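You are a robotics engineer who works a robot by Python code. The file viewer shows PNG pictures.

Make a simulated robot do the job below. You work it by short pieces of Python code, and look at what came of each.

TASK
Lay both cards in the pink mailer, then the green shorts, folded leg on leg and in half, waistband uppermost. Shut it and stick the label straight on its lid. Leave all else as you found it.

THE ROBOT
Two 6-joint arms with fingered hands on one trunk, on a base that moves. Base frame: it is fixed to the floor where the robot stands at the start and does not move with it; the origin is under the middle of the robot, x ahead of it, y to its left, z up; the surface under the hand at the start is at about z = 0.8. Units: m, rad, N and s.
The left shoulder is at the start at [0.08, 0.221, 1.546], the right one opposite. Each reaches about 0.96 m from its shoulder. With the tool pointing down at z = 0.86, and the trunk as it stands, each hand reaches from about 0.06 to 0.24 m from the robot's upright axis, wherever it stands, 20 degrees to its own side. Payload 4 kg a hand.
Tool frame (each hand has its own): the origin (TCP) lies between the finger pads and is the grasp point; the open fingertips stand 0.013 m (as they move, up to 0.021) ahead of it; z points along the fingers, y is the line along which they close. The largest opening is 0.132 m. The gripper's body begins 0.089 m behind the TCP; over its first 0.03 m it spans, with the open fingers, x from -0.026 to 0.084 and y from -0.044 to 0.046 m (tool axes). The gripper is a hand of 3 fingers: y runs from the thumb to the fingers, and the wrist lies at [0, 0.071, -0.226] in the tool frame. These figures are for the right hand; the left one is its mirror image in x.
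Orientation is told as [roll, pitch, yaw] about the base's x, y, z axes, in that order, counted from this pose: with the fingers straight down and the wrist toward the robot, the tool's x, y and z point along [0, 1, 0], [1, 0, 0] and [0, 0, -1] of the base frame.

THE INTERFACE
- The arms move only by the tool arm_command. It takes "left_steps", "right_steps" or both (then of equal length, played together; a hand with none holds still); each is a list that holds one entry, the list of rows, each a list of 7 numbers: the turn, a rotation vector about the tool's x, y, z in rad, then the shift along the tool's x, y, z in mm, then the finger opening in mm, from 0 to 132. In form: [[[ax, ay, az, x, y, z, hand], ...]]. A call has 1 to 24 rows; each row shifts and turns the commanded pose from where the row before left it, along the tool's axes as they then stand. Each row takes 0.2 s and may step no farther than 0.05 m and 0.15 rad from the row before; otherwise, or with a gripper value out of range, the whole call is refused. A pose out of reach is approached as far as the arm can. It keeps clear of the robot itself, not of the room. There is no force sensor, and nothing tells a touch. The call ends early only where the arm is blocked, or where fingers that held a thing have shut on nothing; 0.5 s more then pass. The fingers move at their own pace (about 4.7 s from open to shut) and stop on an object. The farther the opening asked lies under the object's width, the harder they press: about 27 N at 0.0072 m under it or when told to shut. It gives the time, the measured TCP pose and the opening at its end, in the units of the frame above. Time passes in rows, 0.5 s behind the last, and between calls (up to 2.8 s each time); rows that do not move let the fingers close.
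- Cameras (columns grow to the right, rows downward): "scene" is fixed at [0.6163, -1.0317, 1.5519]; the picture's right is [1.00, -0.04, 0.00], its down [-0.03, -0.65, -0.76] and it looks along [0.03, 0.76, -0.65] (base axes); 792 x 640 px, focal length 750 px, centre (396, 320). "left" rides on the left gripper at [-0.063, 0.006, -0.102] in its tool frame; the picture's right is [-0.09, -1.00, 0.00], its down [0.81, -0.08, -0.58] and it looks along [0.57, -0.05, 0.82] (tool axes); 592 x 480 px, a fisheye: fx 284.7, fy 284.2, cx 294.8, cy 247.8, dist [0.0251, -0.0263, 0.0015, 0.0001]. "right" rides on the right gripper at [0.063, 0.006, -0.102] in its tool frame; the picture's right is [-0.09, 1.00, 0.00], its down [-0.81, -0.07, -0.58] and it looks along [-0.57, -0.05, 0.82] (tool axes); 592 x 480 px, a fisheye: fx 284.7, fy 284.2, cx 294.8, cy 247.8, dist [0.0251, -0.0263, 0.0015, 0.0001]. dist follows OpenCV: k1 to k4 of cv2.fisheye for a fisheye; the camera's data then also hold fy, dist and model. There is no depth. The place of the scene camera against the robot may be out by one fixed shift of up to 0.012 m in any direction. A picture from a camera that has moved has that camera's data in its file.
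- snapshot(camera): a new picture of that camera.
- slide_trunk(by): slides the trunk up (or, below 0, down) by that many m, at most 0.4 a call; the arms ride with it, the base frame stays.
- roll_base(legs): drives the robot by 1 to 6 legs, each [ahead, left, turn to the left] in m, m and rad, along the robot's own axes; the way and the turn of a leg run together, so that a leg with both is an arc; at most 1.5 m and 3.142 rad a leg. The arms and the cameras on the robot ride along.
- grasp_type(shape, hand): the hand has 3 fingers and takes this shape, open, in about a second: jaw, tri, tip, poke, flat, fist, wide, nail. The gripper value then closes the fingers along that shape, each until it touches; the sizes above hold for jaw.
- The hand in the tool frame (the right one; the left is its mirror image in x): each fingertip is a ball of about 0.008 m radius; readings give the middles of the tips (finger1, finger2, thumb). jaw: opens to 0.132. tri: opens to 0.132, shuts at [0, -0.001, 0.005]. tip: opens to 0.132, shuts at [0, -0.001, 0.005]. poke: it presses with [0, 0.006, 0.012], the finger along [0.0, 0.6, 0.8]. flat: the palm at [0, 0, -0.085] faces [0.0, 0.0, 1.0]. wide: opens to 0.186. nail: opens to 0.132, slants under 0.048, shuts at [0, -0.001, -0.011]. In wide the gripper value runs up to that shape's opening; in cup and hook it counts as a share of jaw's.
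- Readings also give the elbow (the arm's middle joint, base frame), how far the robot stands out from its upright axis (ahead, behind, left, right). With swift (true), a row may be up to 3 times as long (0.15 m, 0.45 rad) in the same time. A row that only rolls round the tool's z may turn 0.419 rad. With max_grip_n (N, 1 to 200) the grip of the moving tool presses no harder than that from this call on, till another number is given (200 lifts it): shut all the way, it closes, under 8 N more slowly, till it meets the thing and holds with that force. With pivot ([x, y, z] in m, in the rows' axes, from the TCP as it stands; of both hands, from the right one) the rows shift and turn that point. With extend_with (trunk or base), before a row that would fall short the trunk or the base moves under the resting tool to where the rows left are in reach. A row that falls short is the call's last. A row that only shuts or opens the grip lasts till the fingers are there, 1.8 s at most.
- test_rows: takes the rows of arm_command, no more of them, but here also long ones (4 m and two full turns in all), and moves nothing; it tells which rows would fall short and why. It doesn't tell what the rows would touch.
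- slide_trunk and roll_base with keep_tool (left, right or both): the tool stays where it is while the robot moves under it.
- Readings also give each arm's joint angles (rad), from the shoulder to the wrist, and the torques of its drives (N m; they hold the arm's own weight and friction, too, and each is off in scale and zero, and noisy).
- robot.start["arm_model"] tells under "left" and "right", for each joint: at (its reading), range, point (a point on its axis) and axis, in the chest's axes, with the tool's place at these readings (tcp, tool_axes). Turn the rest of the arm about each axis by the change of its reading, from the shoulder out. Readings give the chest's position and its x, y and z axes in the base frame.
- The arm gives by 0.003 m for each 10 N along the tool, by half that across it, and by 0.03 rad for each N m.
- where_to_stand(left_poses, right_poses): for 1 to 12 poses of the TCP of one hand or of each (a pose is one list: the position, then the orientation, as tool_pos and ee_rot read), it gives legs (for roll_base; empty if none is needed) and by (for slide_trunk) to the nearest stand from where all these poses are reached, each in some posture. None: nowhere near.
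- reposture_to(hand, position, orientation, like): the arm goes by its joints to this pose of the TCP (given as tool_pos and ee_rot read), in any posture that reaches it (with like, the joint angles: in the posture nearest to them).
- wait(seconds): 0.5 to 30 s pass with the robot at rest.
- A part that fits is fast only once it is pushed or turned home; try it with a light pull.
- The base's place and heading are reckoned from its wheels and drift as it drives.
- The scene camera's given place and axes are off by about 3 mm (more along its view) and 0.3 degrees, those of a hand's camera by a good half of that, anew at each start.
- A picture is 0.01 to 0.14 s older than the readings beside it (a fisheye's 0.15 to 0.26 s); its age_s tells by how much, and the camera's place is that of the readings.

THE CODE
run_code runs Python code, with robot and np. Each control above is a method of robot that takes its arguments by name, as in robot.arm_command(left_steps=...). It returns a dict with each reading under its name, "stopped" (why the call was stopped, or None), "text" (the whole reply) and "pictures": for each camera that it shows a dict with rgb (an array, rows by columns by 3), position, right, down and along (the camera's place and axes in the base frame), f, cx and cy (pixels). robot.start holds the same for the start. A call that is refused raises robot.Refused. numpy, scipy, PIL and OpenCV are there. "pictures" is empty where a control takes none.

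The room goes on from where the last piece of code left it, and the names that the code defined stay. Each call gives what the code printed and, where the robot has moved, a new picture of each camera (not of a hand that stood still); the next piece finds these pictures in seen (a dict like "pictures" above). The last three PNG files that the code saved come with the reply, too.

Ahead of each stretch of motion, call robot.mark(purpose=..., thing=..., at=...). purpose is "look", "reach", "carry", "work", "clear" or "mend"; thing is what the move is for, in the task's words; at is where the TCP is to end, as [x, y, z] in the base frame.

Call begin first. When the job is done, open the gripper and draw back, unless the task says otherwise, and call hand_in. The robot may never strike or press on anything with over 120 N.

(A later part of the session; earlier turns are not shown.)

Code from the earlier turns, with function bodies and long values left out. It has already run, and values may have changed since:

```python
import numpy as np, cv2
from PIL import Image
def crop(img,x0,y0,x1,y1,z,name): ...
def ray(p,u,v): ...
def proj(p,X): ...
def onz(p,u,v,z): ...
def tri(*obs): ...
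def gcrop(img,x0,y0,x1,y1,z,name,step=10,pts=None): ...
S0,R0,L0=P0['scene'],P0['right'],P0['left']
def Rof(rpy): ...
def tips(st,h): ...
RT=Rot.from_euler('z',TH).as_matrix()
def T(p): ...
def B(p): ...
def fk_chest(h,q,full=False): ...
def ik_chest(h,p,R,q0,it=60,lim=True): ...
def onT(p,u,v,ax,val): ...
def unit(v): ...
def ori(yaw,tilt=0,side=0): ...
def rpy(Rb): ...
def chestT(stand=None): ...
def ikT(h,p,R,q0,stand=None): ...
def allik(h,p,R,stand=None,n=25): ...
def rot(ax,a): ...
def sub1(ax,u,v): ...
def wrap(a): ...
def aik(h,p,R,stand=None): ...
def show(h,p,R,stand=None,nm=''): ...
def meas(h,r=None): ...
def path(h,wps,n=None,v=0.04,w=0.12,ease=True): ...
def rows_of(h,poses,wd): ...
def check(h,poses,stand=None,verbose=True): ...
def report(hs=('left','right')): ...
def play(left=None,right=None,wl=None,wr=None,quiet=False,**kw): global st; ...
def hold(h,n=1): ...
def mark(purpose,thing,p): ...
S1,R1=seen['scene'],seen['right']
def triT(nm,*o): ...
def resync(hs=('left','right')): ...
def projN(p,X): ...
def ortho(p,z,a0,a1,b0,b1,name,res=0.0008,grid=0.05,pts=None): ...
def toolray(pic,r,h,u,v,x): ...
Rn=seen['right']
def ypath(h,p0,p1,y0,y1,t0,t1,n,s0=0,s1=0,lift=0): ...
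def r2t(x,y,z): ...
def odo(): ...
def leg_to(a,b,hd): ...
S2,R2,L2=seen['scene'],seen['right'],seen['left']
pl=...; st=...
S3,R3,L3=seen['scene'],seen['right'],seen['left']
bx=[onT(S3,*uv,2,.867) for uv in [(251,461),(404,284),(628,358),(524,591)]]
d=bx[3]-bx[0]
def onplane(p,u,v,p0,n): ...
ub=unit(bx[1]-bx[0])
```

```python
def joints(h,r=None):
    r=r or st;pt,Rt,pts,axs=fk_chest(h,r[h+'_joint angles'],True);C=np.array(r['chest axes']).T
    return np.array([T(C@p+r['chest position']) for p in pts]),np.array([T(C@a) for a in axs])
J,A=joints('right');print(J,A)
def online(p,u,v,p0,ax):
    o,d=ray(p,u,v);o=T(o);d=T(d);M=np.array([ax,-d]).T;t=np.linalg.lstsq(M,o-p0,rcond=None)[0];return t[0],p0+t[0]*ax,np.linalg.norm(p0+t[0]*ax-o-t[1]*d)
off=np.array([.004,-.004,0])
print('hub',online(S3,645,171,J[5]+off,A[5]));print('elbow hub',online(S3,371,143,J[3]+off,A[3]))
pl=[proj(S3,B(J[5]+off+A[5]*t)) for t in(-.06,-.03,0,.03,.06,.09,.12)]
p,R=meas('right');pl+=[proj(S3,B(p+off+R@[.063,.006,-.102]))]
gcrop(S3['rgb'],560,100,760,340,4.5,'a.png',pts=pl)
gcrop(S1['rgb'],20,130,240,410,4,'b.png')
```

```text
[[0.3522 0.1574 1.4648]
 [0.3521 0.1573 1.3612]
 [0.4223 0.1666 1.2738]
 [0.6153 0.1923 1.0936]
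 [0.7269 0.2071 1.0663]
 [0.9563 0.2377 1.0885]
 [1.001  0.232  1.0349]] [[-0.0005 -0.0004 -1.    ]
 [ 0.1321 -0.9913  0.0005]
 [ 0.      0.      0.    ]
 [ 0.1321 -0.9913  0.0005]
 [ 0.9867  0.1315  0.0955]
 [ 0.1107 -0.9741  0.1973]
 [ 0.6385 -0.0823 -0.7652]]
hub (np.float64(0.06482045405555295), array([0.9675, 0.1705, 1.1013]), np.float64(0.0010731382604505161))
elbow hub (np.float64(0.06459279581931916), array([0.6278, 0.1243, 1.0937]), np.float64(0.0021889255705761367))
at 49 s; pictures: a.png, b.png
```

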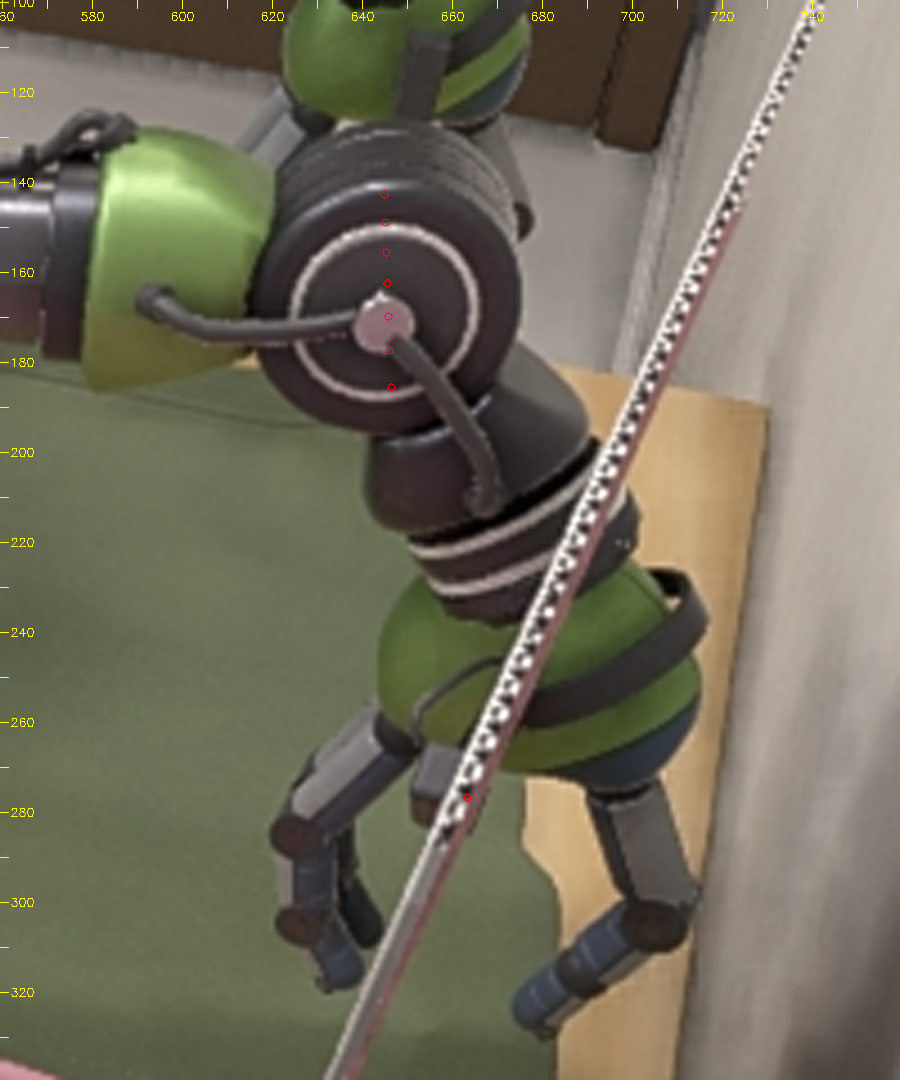

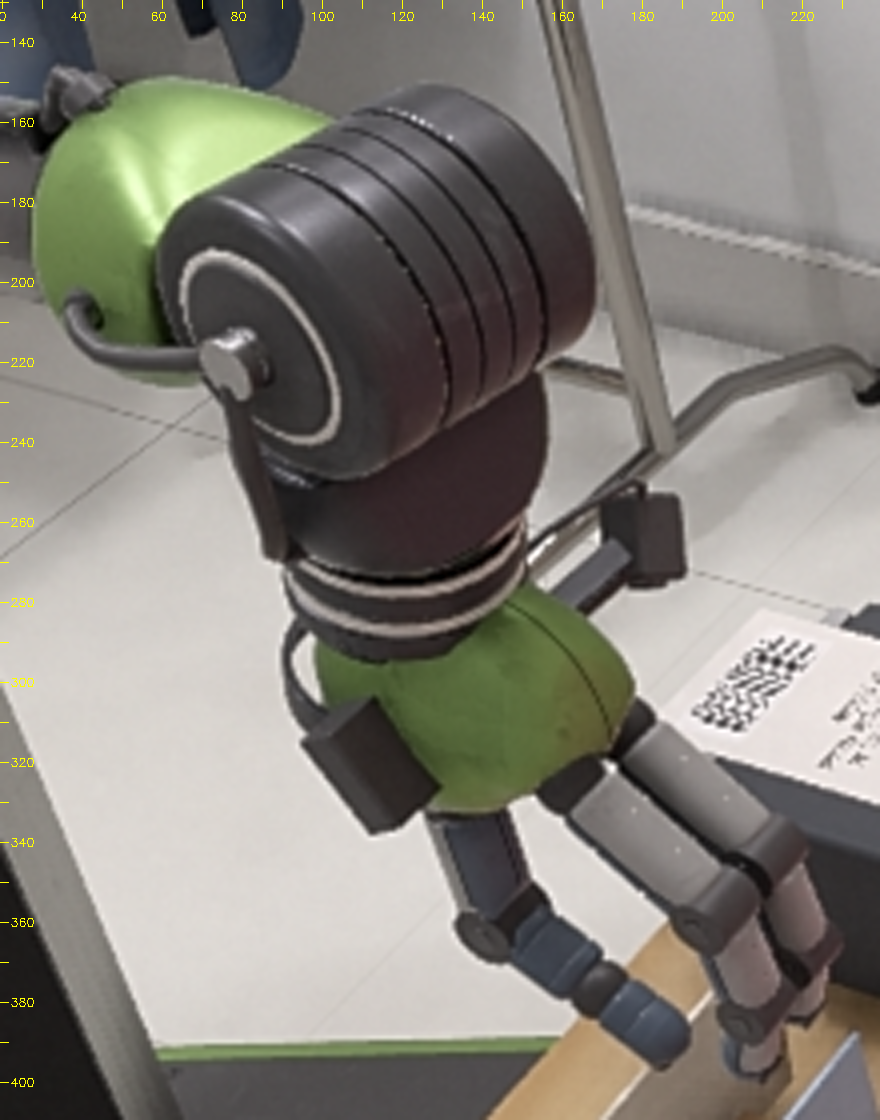

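```python
def ortho_plane(p,o,eu,ev,u0,u1,v0,v1,name,res=0.0006,grid=.05):
    uu=np.arange(u0,u1,res);vv=np.arange(v1,v0,-res);U,V=np.meshgrid(uu,vv)
    X=(np.array(o)+U[...,None]*np.array(eu)+V[...,None]*np.array(ev))@RT.T;u,v=projN(p,X)
    im=cv2.remap(np.asarray(p['rgb']).astype(np.uint8),u.astype(np.float32),v.astype(np.float32),cv2.INTER_CUBIC);ov=im.copy()
    for a in np.arange(np.ceil(v0/grid)*grid,v1,grid):
        y=int(round((v1-a)/res));cv2.line(ov,(0,y),(im.shape[1],y),(0,0,255),1)
        for I in(im,ov):cv2.putText(I,'%.2f'%a,(2,y-2),0,.4,(255,255,0),1)
    for b in np.arange(np.ceil(u0/grid)*grid,u1,grid):
        x=int(round((b-u0)/res));cv2.line(ov,(x,0),(x,im.shape[0]),(0,0,255),1)
        for I in(im,ov):cv2.putText(I,'%.2f'%b,(x+2,12),0,.4,(255,255,0),1)
    out=cv2.addWeighted(im,.8,ov,.2,0);Image.fromarray(out).save(name)
ortho_plane(Rn,(.964,0,0),(0,-1,0),(0,0,1),-.2,.42,.78,1.3,'a.png')
ortho_plane(R2,(.960,0,0),(0,-1,0),(0,0,1),-.25,.1,.78,1.1,'b.png',res=.0005)
gcrop(L3['rgb'],0,300,150,450,6,'c.png')
for uv in[(526,589),(558,420),(580,346),(584,333),(596,279),(601,266),(665,77),(655,126),(643,172)]: print(uv,onT(S0,*uv,0,.967))
```

```text
(526, 589) [ 0.967  -0.2853  0.8941]
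(558, 420) [ 0.967  -0.3278  1.1778]
(580, 346) [ 0.967  -0.2751  1.1992]
(584, 333) [ 0.967  -0.264   1.2021]
(596, 279) [ 0.967  -0.263   1.2491]
(601, 266) [ 0.967  -0.2424  1.2455]
(665, 77) [0.967  0.0714 1.2556]
(655, 126) [0.967  0.1229 1.1809]
(643, 172) [0.967  0.1002 1.1369]
at 49 s; pictures: a.png, b.png, c.png
```

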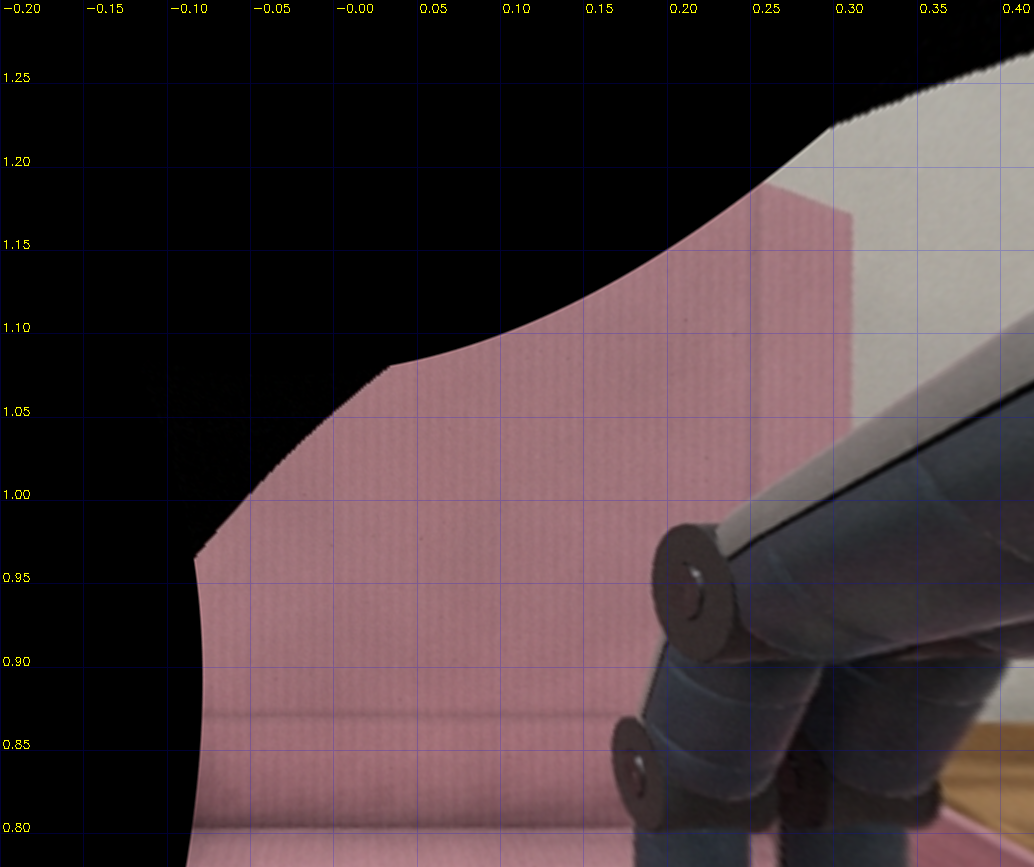

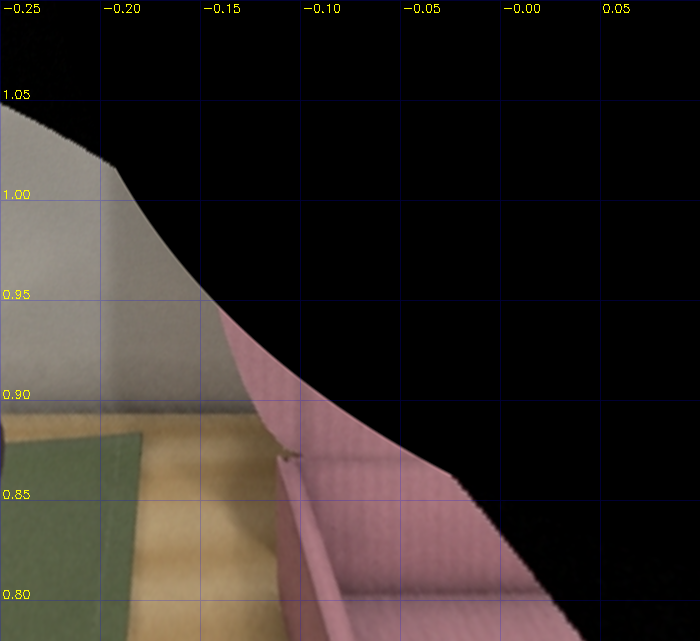

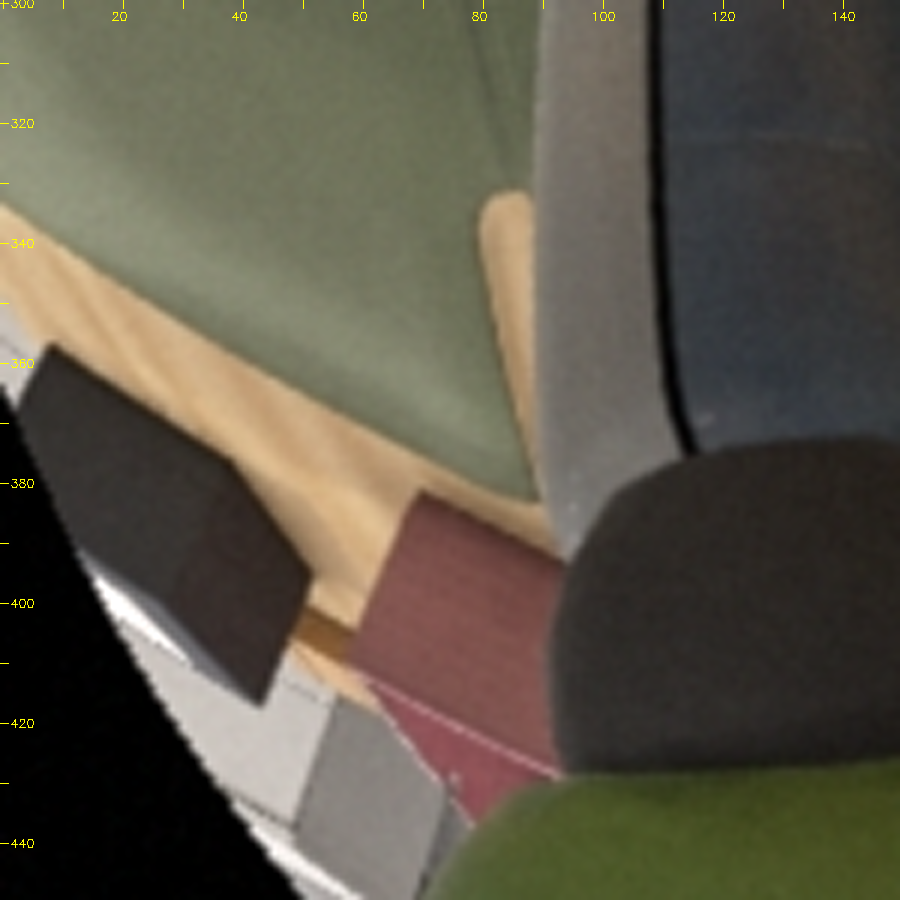

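```python
mark('reach','green shorts',(1.049,.244,.814))
pr=path('right',[((1.033,.242,.85),None),((1.049,.244,.828),None),((1.049,.244,.8145),None)],n=7)
pl=path('left',[((.934,.638,.835),None),((.934,.638,.8145),None)],n=7)
check('right',pr);check('left',pl)
play(left=pl,right=pr,wl=48,wr=44)
```

```text
right n 7 min margin 0.17 maxD 0.711 min elbow z 1.10 max dq 0.12 j6 range -0.97 -0.73 end [-0.15  0.84  0.55 -0.26 -0.73 -2.73]
left n 7 min margin 0.13 maxD 0.606 min elbow z 1.02 max dq 0.03 j6 range -1.18 -1.05 end [ 0.04  0.37  1.36 -0.19 -1.05 -2.84]
left p [0.9333 0.6385 0.816 ] err [-0.7  0.5  1.5] roterr [-0.004 -0.004 -0.   ] w 0.0478 q [ 0.04  0.36  1.37 -0.19 -1.06 -2.85] tq [0.1, 14.9, 1.08, 7.07, 0.0, 0.35, -0.03]
right p [1.0495 0.244  0.8159] err [0.5 0.  1.4] roterr [-0.002  0.002  0.   ] w 0.0439 q [-0.15  0.82  0.59 -0.26 -0.75 -2.74] tq [-0.23, 22.9, 0.72, 4.85, -0.03, 0.5, 0.01]
t 51.2 stopped None chest [0.275 0.378 1.361]
at 51 s; pictures: scene, right, left
```

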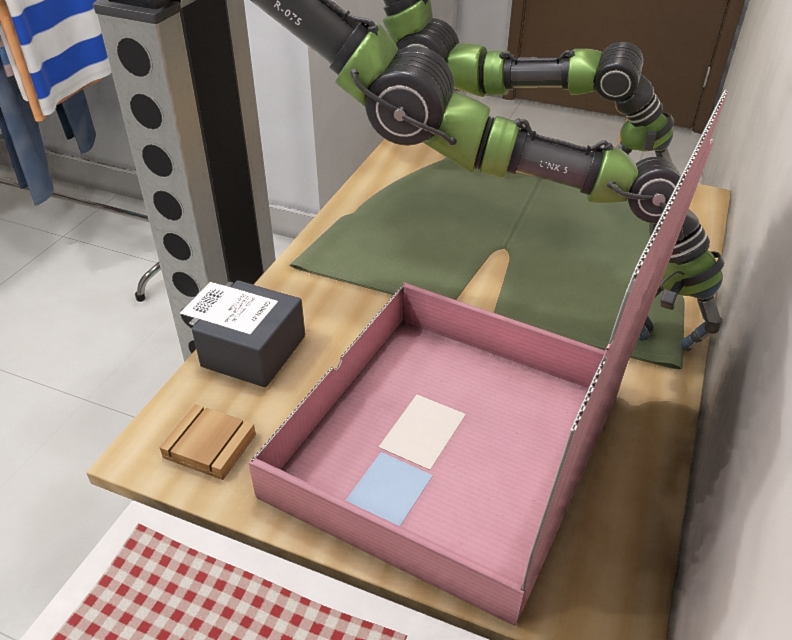

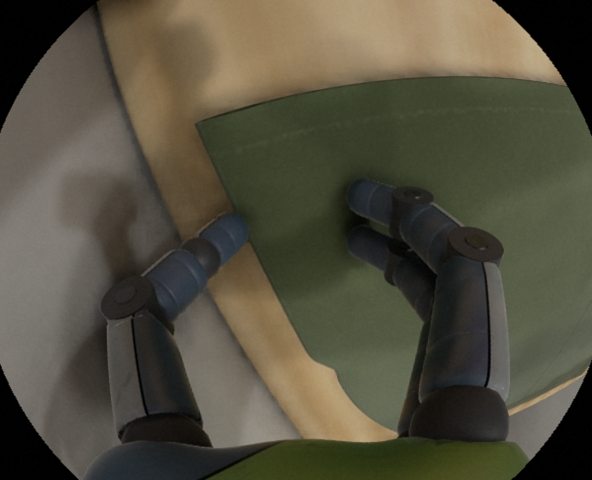

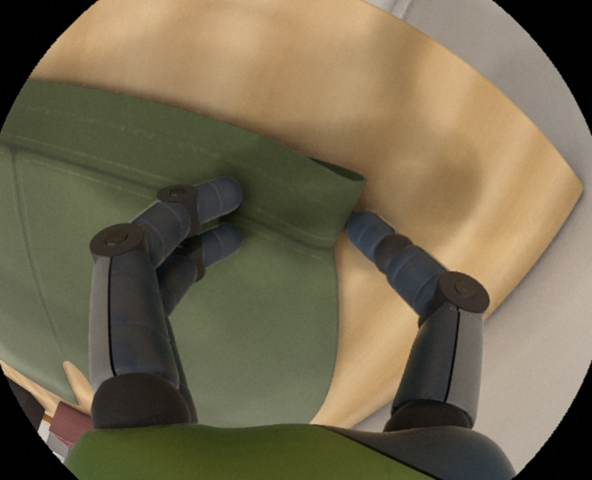

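```python
play(left=hold('left',2),right=hold('right',2),wl=0,wr=0,max_grip_n=20)
```

```text
left p [0.9333 0.6373 0.8164] err [-0.7 -0.7  1.9] roterr [-0.004 -0.002 -0.   ] w 0.0016 q [ 0.04  0.36  1.37 -0.19 -1.07 -2.85] tq [1.55, 14.37, 1.11, 7.51, -0.65, 0.64, -0.25]
right p [1.0502 0.2447 0.8163] err [1.2 0.7 1.8] roterr [ 0.    -0.002  0.   ] w 0.0 q [-0.15  0.83  0.58 -0.26 -0.75 -2.74] tq [-0.3, 21.76, 0.74, 4.88, -0.41, 0.24, -0.11]
t 54.4 stopped None chest [0.275 0.378 1.361]
at 54 s; pictures: scene, right, left
```

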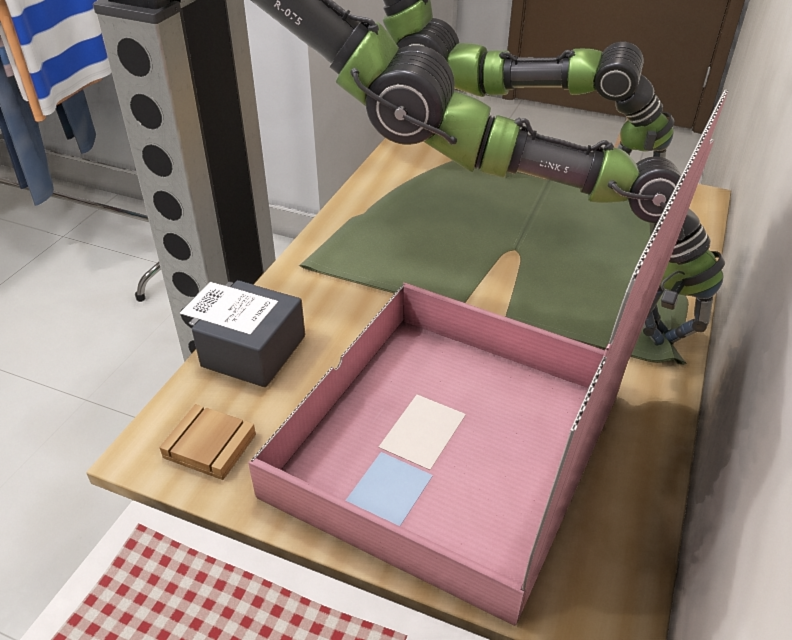

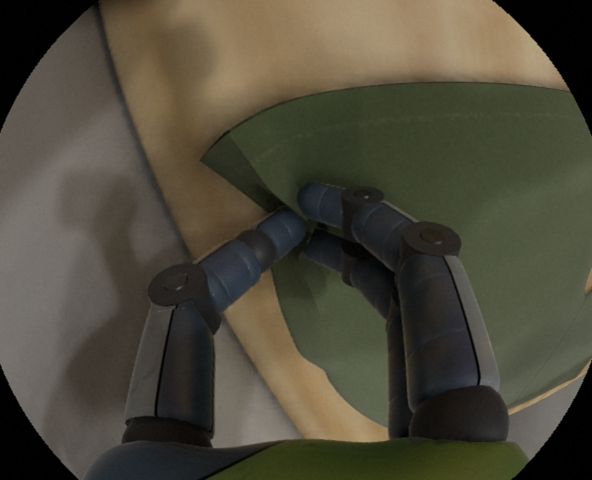

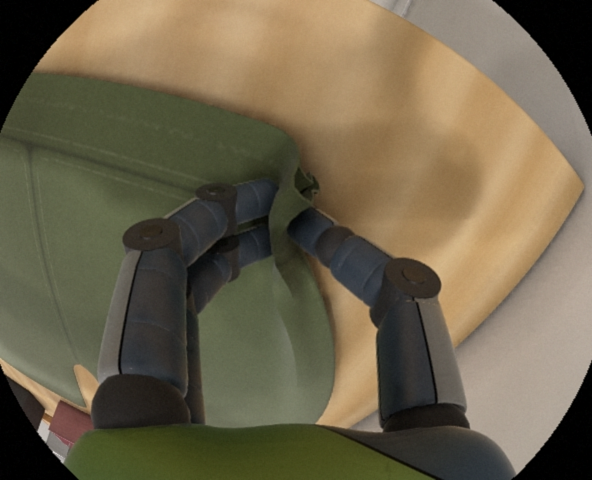

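```python
S4=seen['scene'];ortho(S4,0.803,0.38,1.15,0.08,0.78,'a.png',res=0.00075)
gcrop(seen['right']['rgb'],180,110,400,330,4,'b.png')
mark('work','green shorts',(.47,.244,.83))
pr=path('right',[((1.045,.248,.835),None),((1.005,.258,.885),ori(168))],n=8)
pl=path('left',[((.932,.638,.83),None),((.91,.638,.862),ori(-161))],n=8)
check('right',pr);check('left',pl)
play(left=pl,right=pr,wl=0,wr=0)
```

```text
right n 8 min margin 0.25 maxD 0.710 min elbow z 1.08 max dq 0.10 j6 range -1.12 -0.74 end [-0.2   0.64  1.12 -0.28 -1.12 -2.7 ]
left n 8 min margin 0.15 maxD 0.606 min elbow z 1.02 max dq 0.04 j6 range -1.22 -1.06 end [ 0.03  0.32  1.56 -0.2  -1.22 -2.84]
left p [0.9093 0.6382 0.8605] err [-0.7  0.2 -1.5] roterr [-0.004 -0.     0.004] w 0.0013 q [ 0.04  0.31  1.58 -0.2  -1.22 -2.84] tq [0.82, 16.35, 1.15, 9.66, -0.38, 0.52, -0.15]
right p [1.0048 0.2579 0.8848] err [-0.2 -0.1 -0.2] roterr [ 0.003 -0.    -0.   ] w 0.0 q [-0.2   0.62  1.16 -0.29 -1.14 -2.7 ] tq [-0.85, 21.96, 1.0, 6.84, -0.19, 0.28, 0.01]
t 56.5 stopped None chest [0.276 0.378 1.361]
at 57 s; pictures: scene, right, left, a.png, b.png
```

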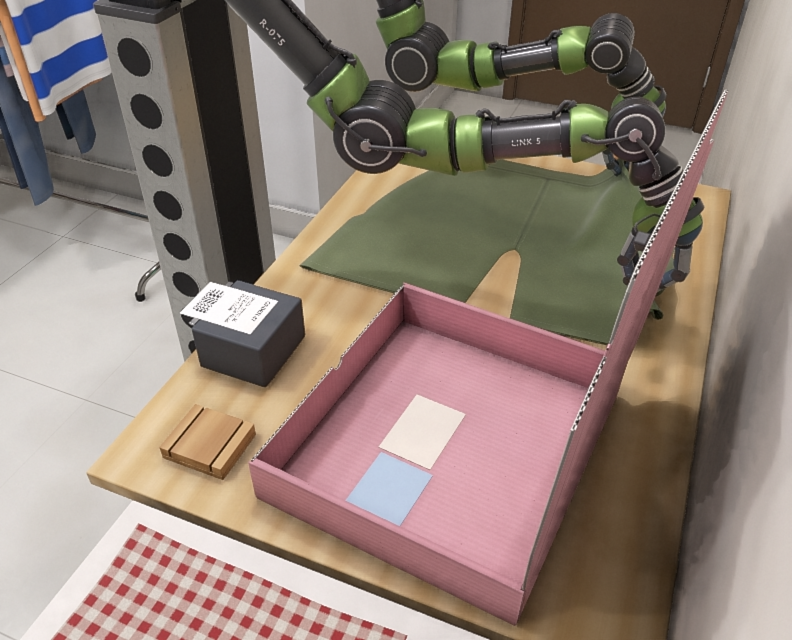

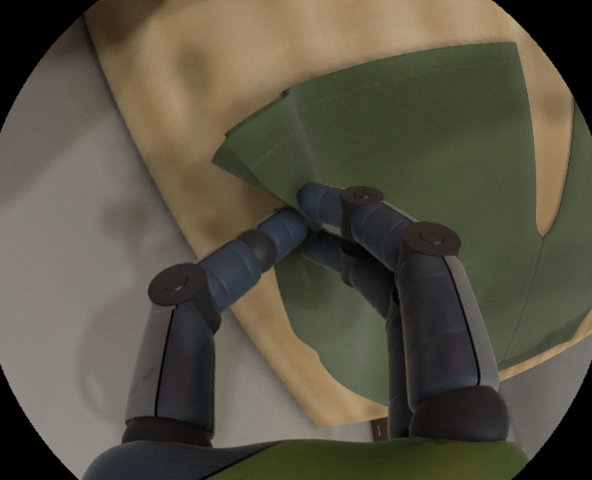

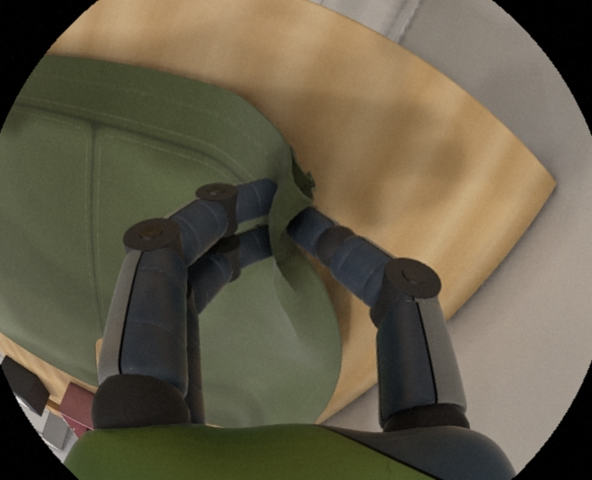

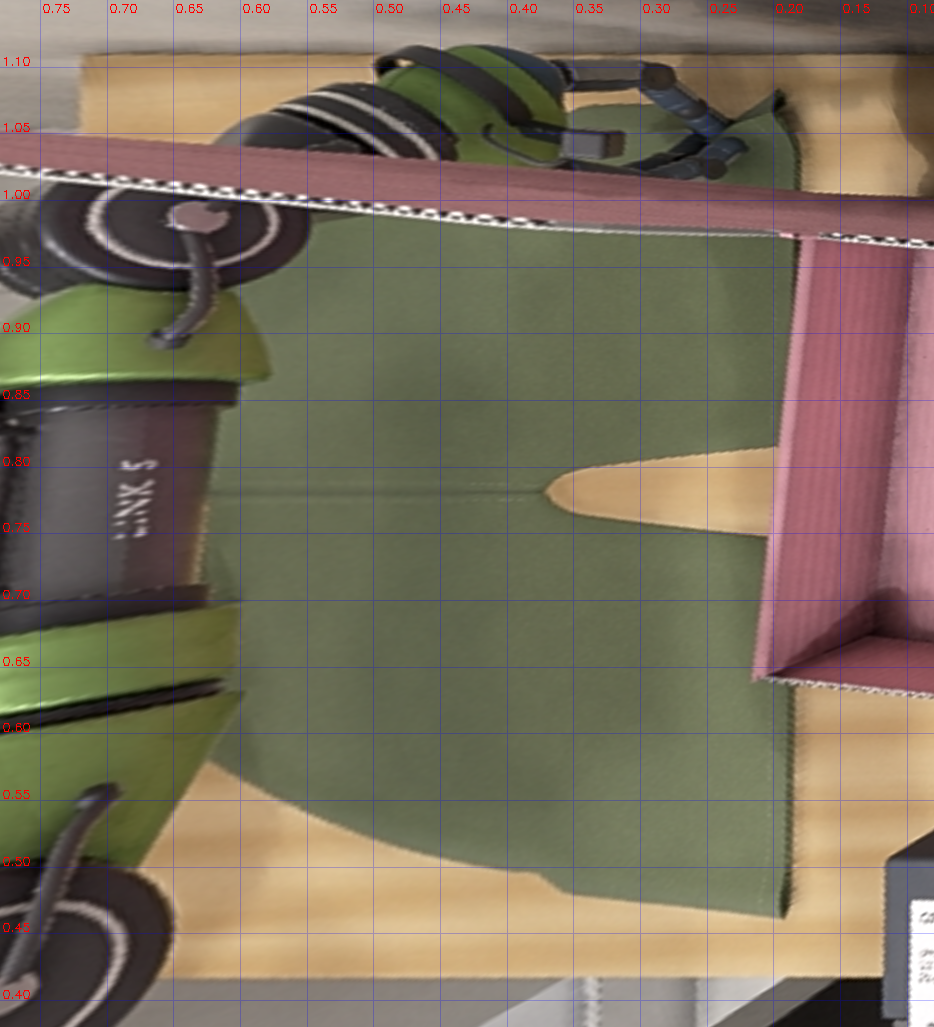

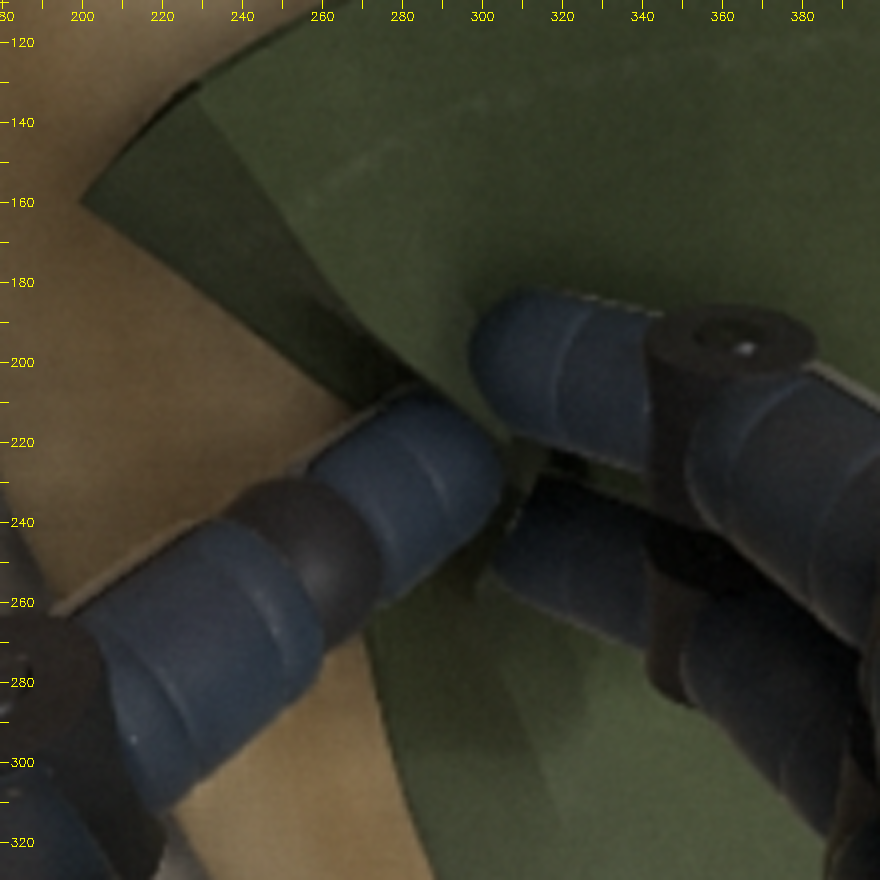

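```python
pr=path('right',[((.94,.258,.975),ori(164)),((.847,.248,1.055),ori(162))],n=13)
pl=path('left',[((.885,.638,.905),ori(-159)),((.847,.638,.94),ori(-158))],n=13)
check('right',pr);check('left',pl)
r=robot.test_rows(left_steps=[rows_of('left',pl,0)],right_steps=[rows_of('right',pr,0)]);print(r['text'][:300])
if 'fall short' not in r['text']:
    play(left=pl,right=pr,wl=0,wr=0)
    if not st['stopped']:
        st=robot.roll_base(legs=[[-0.14,0,0]]);print(odo(),st['stopped']);resync();report()
```

```text
right n 13 min margin 0.18 maxD 0.640 min elbow z 1.04 max dq 0.09 j6 range -1.83 -1.15 end [-0.26  0.45  2.01 -0.37 -1.83 -2.78]
left n 13 min margin 0.15 maxD 0.560 min elbow z 1.01 max dq 0.03 j6 range -1.5 -1.23 end [ 0.03  0.24  1.93 -0.23 -1.5  -2.85]
every row is in reach
left fingertips at the last pose, as now bent (base frame): [[1.024, 0.233, 0.934], [1.023, 0.209, 0.934], [1.042, 0.22, 0.935]]
right fingertips at the last pose, as now bent (base frame): [[0.859, -0.137, 1.05], [0.874, -0.118, 1.05], [0.876, -0.136, 1.051]]
left p [0.8465 0.638  0.9391] err [-0.5  0.  -0.9] roterr [-0.004 -0.005  0.002] w 0.0013 q [ 0.03  0.23  1.94 -0.23 -1.51 -2.85] tq [0.41, 13.96, 1.14, 9.16, -0.58, 0.57, -0.12]
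right p [0.8465 0.2484 1.0542] err [-0.5  0.4 -0.8] roterr [-0.002  0.002  0.002] w 0.0 q [-0.26  0.44  2.02 -0.37 -1.83 -2.78] tq [-1.03, 18.27, 1.01, 4.29, -0.27, 0.36, 0.05]
t 59.7 stopped None chest [0.276 0.378 1.361]
(np.float64(0.13432864053429946), np.float64(0.3758874649841452), np.float64(-0.03825564721697482)) None
left p [0.7069 0.6384 0.9385] err [0. 0. 0.] roterr [0. 0. 0.] w 0.0013 q [ 0.03  0.23  1.94 -0.23 -1.51 -2.85] tq [0.8, 13.68, 1.09, 8.95, -0.46, 0.55, -0.17]
right p [0.708  0.2484 1.0542] err [0. 0. 0.] roterr [0. 0. 0.] w 0.0 q [-0.26  0.45  2.02 -0.37 -1.83 -2.78] tq [-0.3, 17.47, 0.35, 5.13, -0.32, 0.36, -0.02]
t 62.2 stopped None chest [0.137 0.378 1.361]
at 63 s; pictures: scene, right, left
```

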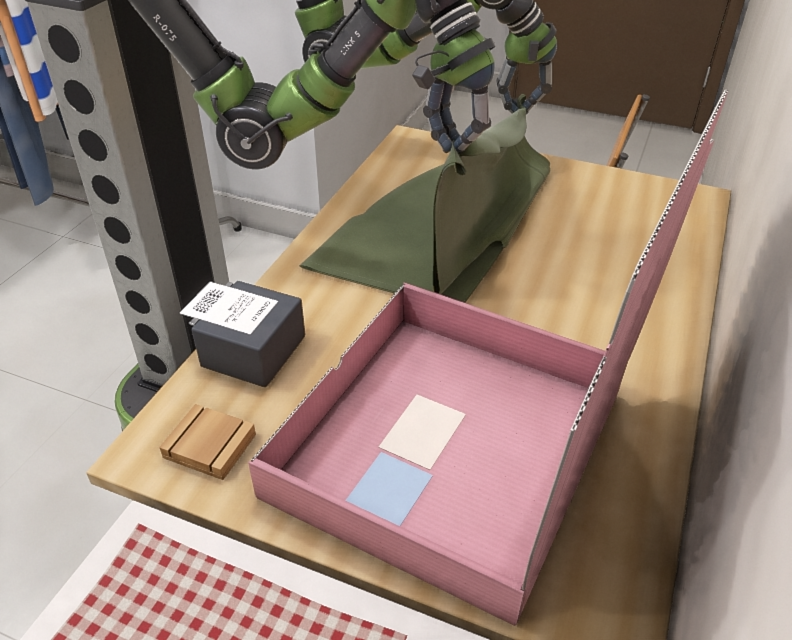

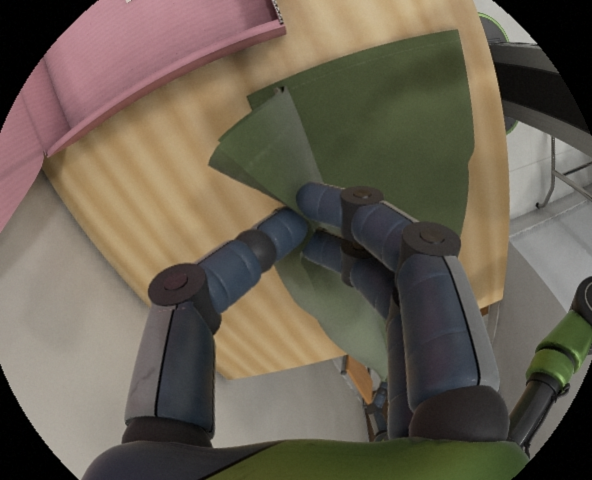

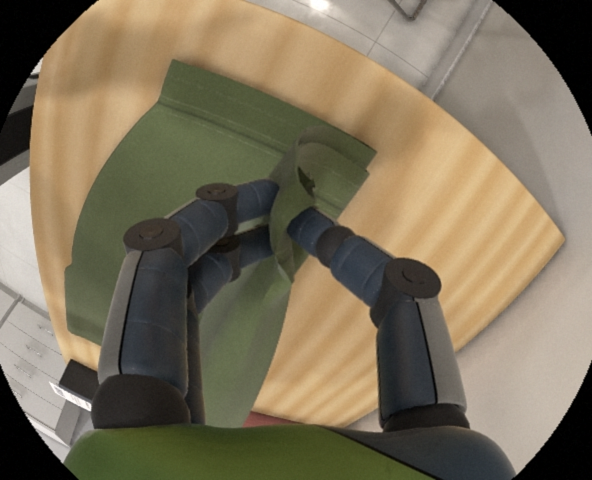

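```python
S5,R5,L5=seen['scene'],seen['right'],seen['left']
print('near hem corner',onT(R5,458,30,2,.805),'near hem inner',onT(R5,247,96,2,.803),'waist near',onT(L5,173,59,2,.81),'scene hem',onT(S5,300,266,2,.805))
pr=path('right',[((.60,.244,.975),ori(170,3)),((.535,.243,.89),ori(178,8)),((.517,.243,.85),ori(180,12))],n=13)
pl=path('left',[((.668,.638,.905),ori(-161,3)),((.64,.638,.868),ori(-164,8)),((.632,.638,.85),ori(-166,12))],n=13)
check('right',pr);check('left',pl)
r=robot.test_rows(left_steps=[rows_of('left',pl,0)],right_steps=[rows_of('right',pr,0)]);print(r['text'][:300])
if 'fall short' not in r['text']: play(left=pl,right=pr,wl=0,wr=0)
```

```text
near hem corner [0.4606 0.1926 0.805 ] near hem inner [0.744  0.1911 0.803 ] waist near [0.5809 0.668  0.81  ] scene hem [0.4659 0.1882 0.805 ]
right n 13 min margin 0.18 maxD 0.443 min elbow z 0.98 max dq 0.13 j6 range -1.82 -1.0 end [-0.43 -0.46  2.28 -0.4  -1.   -2.64]
left n 13 min margin 0.10 maxD 0.471 min elbow z 0.98 max dq 0.06 j6 range -1.49 -1.0 end [ 0.04 -0.18  2.07 -0.2  -1.   -2.91]
every row is in reach
left fingertips at the last pose, as now bent (base frame): [[0.832, 0.325, 0.843], [0.827, 0.302, 0.843], [0.848, 0.31, 0.848]]
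right fingertips at the last pose, as now bent (base frame): [[0.56, -0.006, 0.844], [0.569, 0.016, 0.843], [0.575, 0.0, 0.847]]
left p [0.6314 0.6374 0.8508] err [-0.6 -0.6  0.8] roterr [ 0.002  0.003 -0.001] w 0.001 q [ 0.04 -0.18  2.08 -0.19 -1.   -2.91] tq [1.29, 6.87, 1.05, 9.52, -0.47, 1.0, -0.21]
right p [0.5163 0.243  0.8504] err [-0.7  0.   0.4] roterr [-0.003 -0.002  0.001] w 0.0 q [-0.43 -0.46  2.29 -0.4  -1.   -2.64] tq [-0.36, 1.77, 0.3, 6.6, -0.39, 0.25, -0.17]
t 66.3 stopped None chest [0.133 0.377 1.361]
at 66 s; pictures: scene, right, left
```

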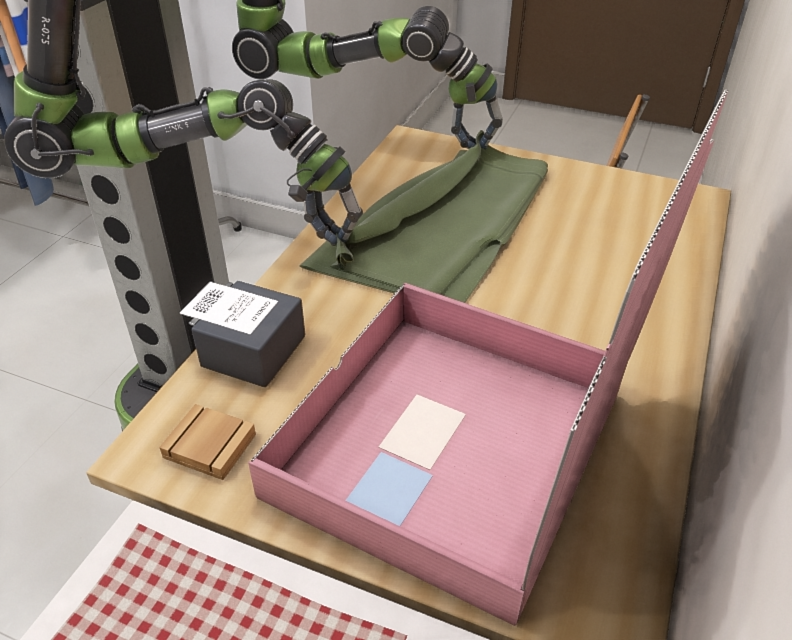

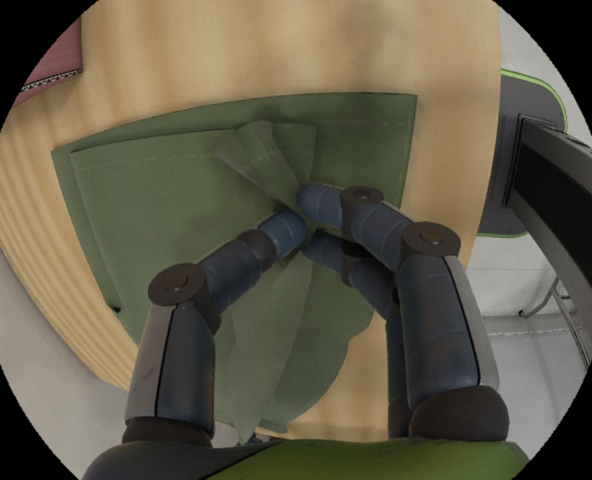

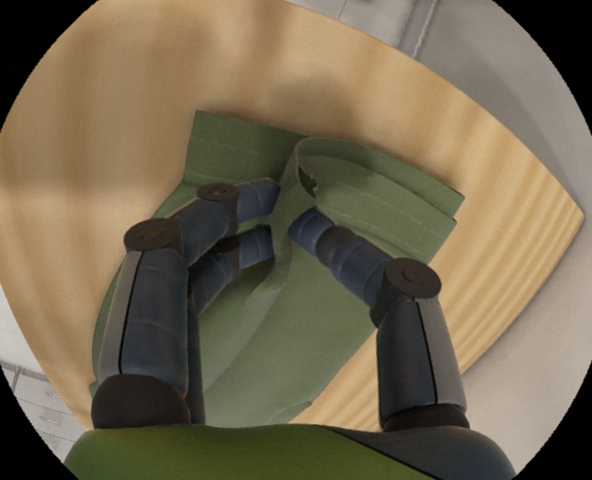

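```python
S6,R6,L6=seen['scene'],seen['right'],seen['left']
gcrop(S6['rgb'],290,120,560,310,4.2,'a.png')
ortho(R6,0.806,0.42,0.82,0.14,0.5,'b.png',res=0.0004,grid=.02)
ortho(L6,0.81,0.46,0.82,0.36,0.72,'c.png',res=0.0004,grid=.02)
```

```text
at 66 s; pictures: a.png, b.png, c.png
```

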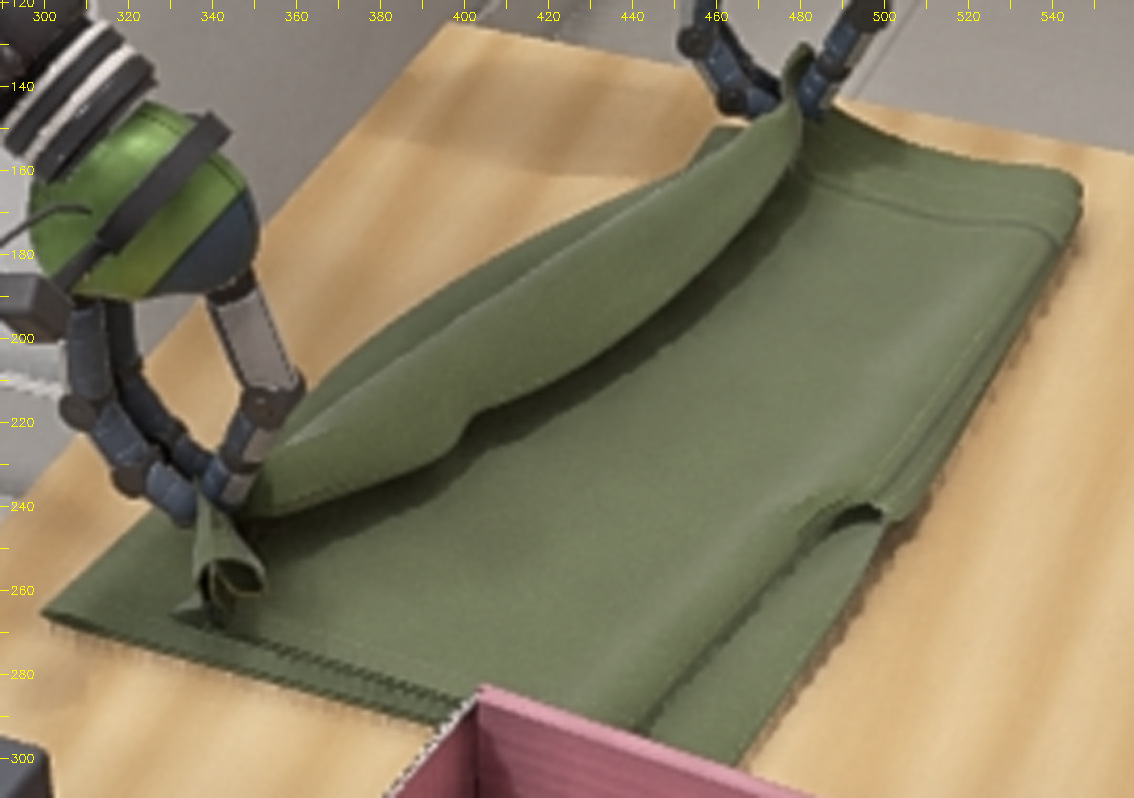

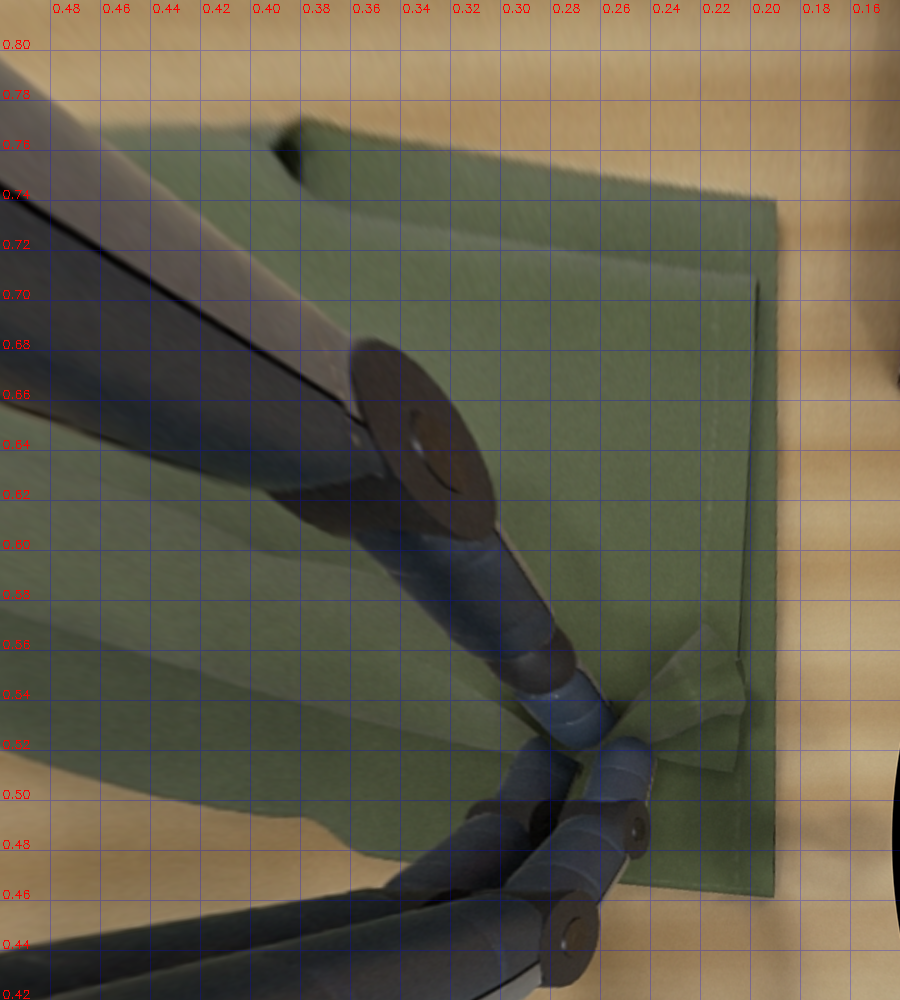

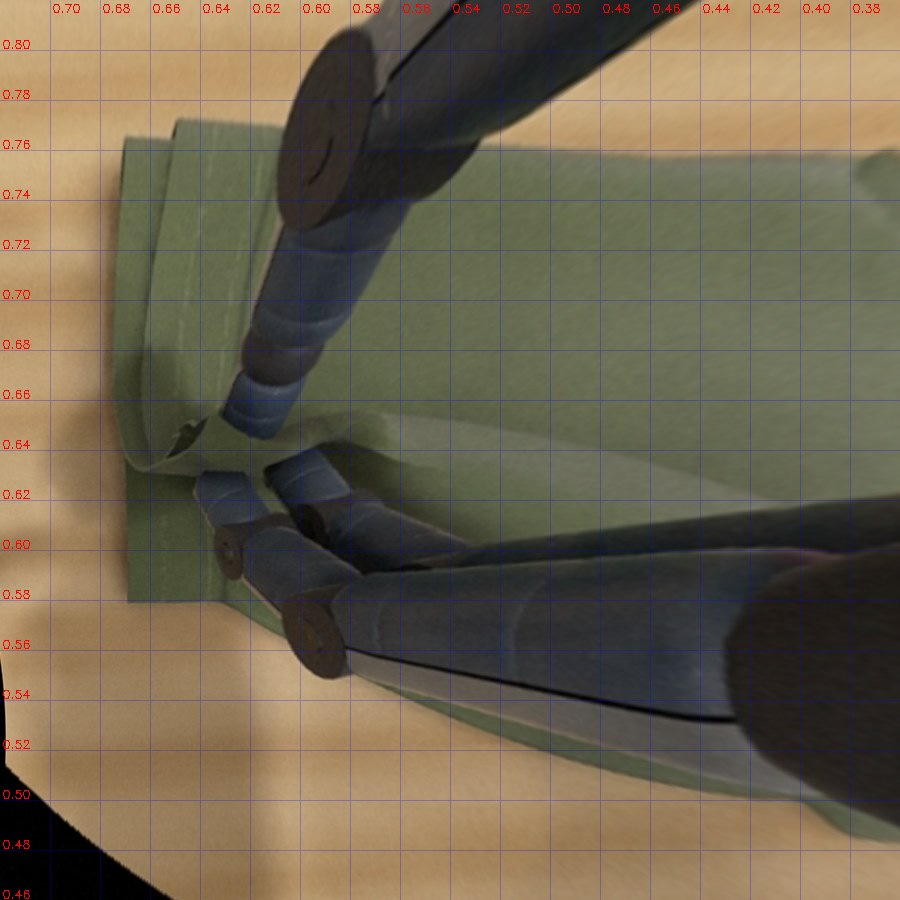

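```python
mark('mend','green shorts',(.525,.24,.835))
pr=path('right',[((.62,.242,.96),ori(171,4)),((.72,.24,1.055),ori(165)),((.765,.24,1.062),ori(164))],n=14)
pl=path('left',[((.685,.638,.905),ori(-161,4)),((.735,.638,.945),ori(-159)),((.765,.638,.95),ori(-159))],n=14)
check('right',pr);check('left',pl);play(left=pl,right=pr,wl=0,wr=0)
pr=path('right',[((.752,.239,1.04),None),((.66,.238,.955),ori(170,3))],n=9)
pl=path('left',[((.755,.638,.94),None),((.705,.638,.902),ori(-161,3))],n=9)
check('right',pr);check('left',pl);play(left=pl,right=pr,wl=0,wr=0)
R7=seen_r=st['pictures']['right'] if 'right' in st['pictures'] else None
if R7 is not None: ortho(R7,0.806,0.42,0.85,0.12,0.5,'b.png',res=0.0004,grid=.02)
```

```text
right n 14 min margin 0.17 maxD 0.504 min elbow z 0.98 max dq 0.11 j6 range -1.79 -1.04 end [-0.21  0.57  1.81 -0.31 -1.73 -2.81]
left n 14 min margin 0.10 maxD 0.524 min elbow z 0.98 max dq 0.07 j6 range -1.48 -1.03 end [ 0.03  0.39  1.73 -0.22 -1.45 -2.85]
left p [0.7648 0.6376 0.9507] err [-0.2 -0.4  0.7] roterr [ 0.002  0.004 -0.001] w 0.001 q [ 0.03  0.38  1.76 -0.21 -1.46 -2.85] tq [1.2, 17.09, 1.12, 8.56, -0.66, 0.72, -0.22]
right p [0.7643 0.2402 1.0628] err [-0.7  0.2  0.8] roterr [ 0.002  0.004 -0.005] w 0.0 q [-0.21  0.56  1.84 -0.31 -1.75 -2.82] tq [0.03, 20.59, 0.74, 5.09, -0.45, 0.56, -0.02]
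t 69.7 stopped None chest [0.136 0.378 1.361]
right n 9 min margin 0.19 maxD 0.499 min elbow z 0.99 max dq 0.06 j6 range -1.73 -1.54 end [-0.25  0.13  2.11 -0.29 -1.54 -2.81]
left n 9 min margin 0.13 maxD 0.520 min elbow z 1.00 max dq 0.03 j6 range -1.45 -1.34 end [ 0.03  0.16  1.9  -0.21 -1.34 -2.87]
left p [0.7052 0.638  0.9027] err [0.2 0.  0.7] roterr [-0.     0.003 -0.002] w 0.001 q [ 0.03  0.15  1.92 -0.21 -1.34 -2.87] tq [0.72, 12.86, 1.12, 9.29, -0.4, 0.68, -0.13]
right p [0.6593 0.238  0.9559] err [-0.7  0.   0.9] roterr [-0.001  0.002 -0.   ] w 0.0 q [-0.26  0.13  2.12 -0.29 -1.55 -2.81] tq [-0.77, 11.98, 0.78, 6.23, -0.11, 0.44, -0.04]
t 72.4 stopped None chest [0.135 0.378 1.361]
at 73 s; pictures: scene, right, left
```

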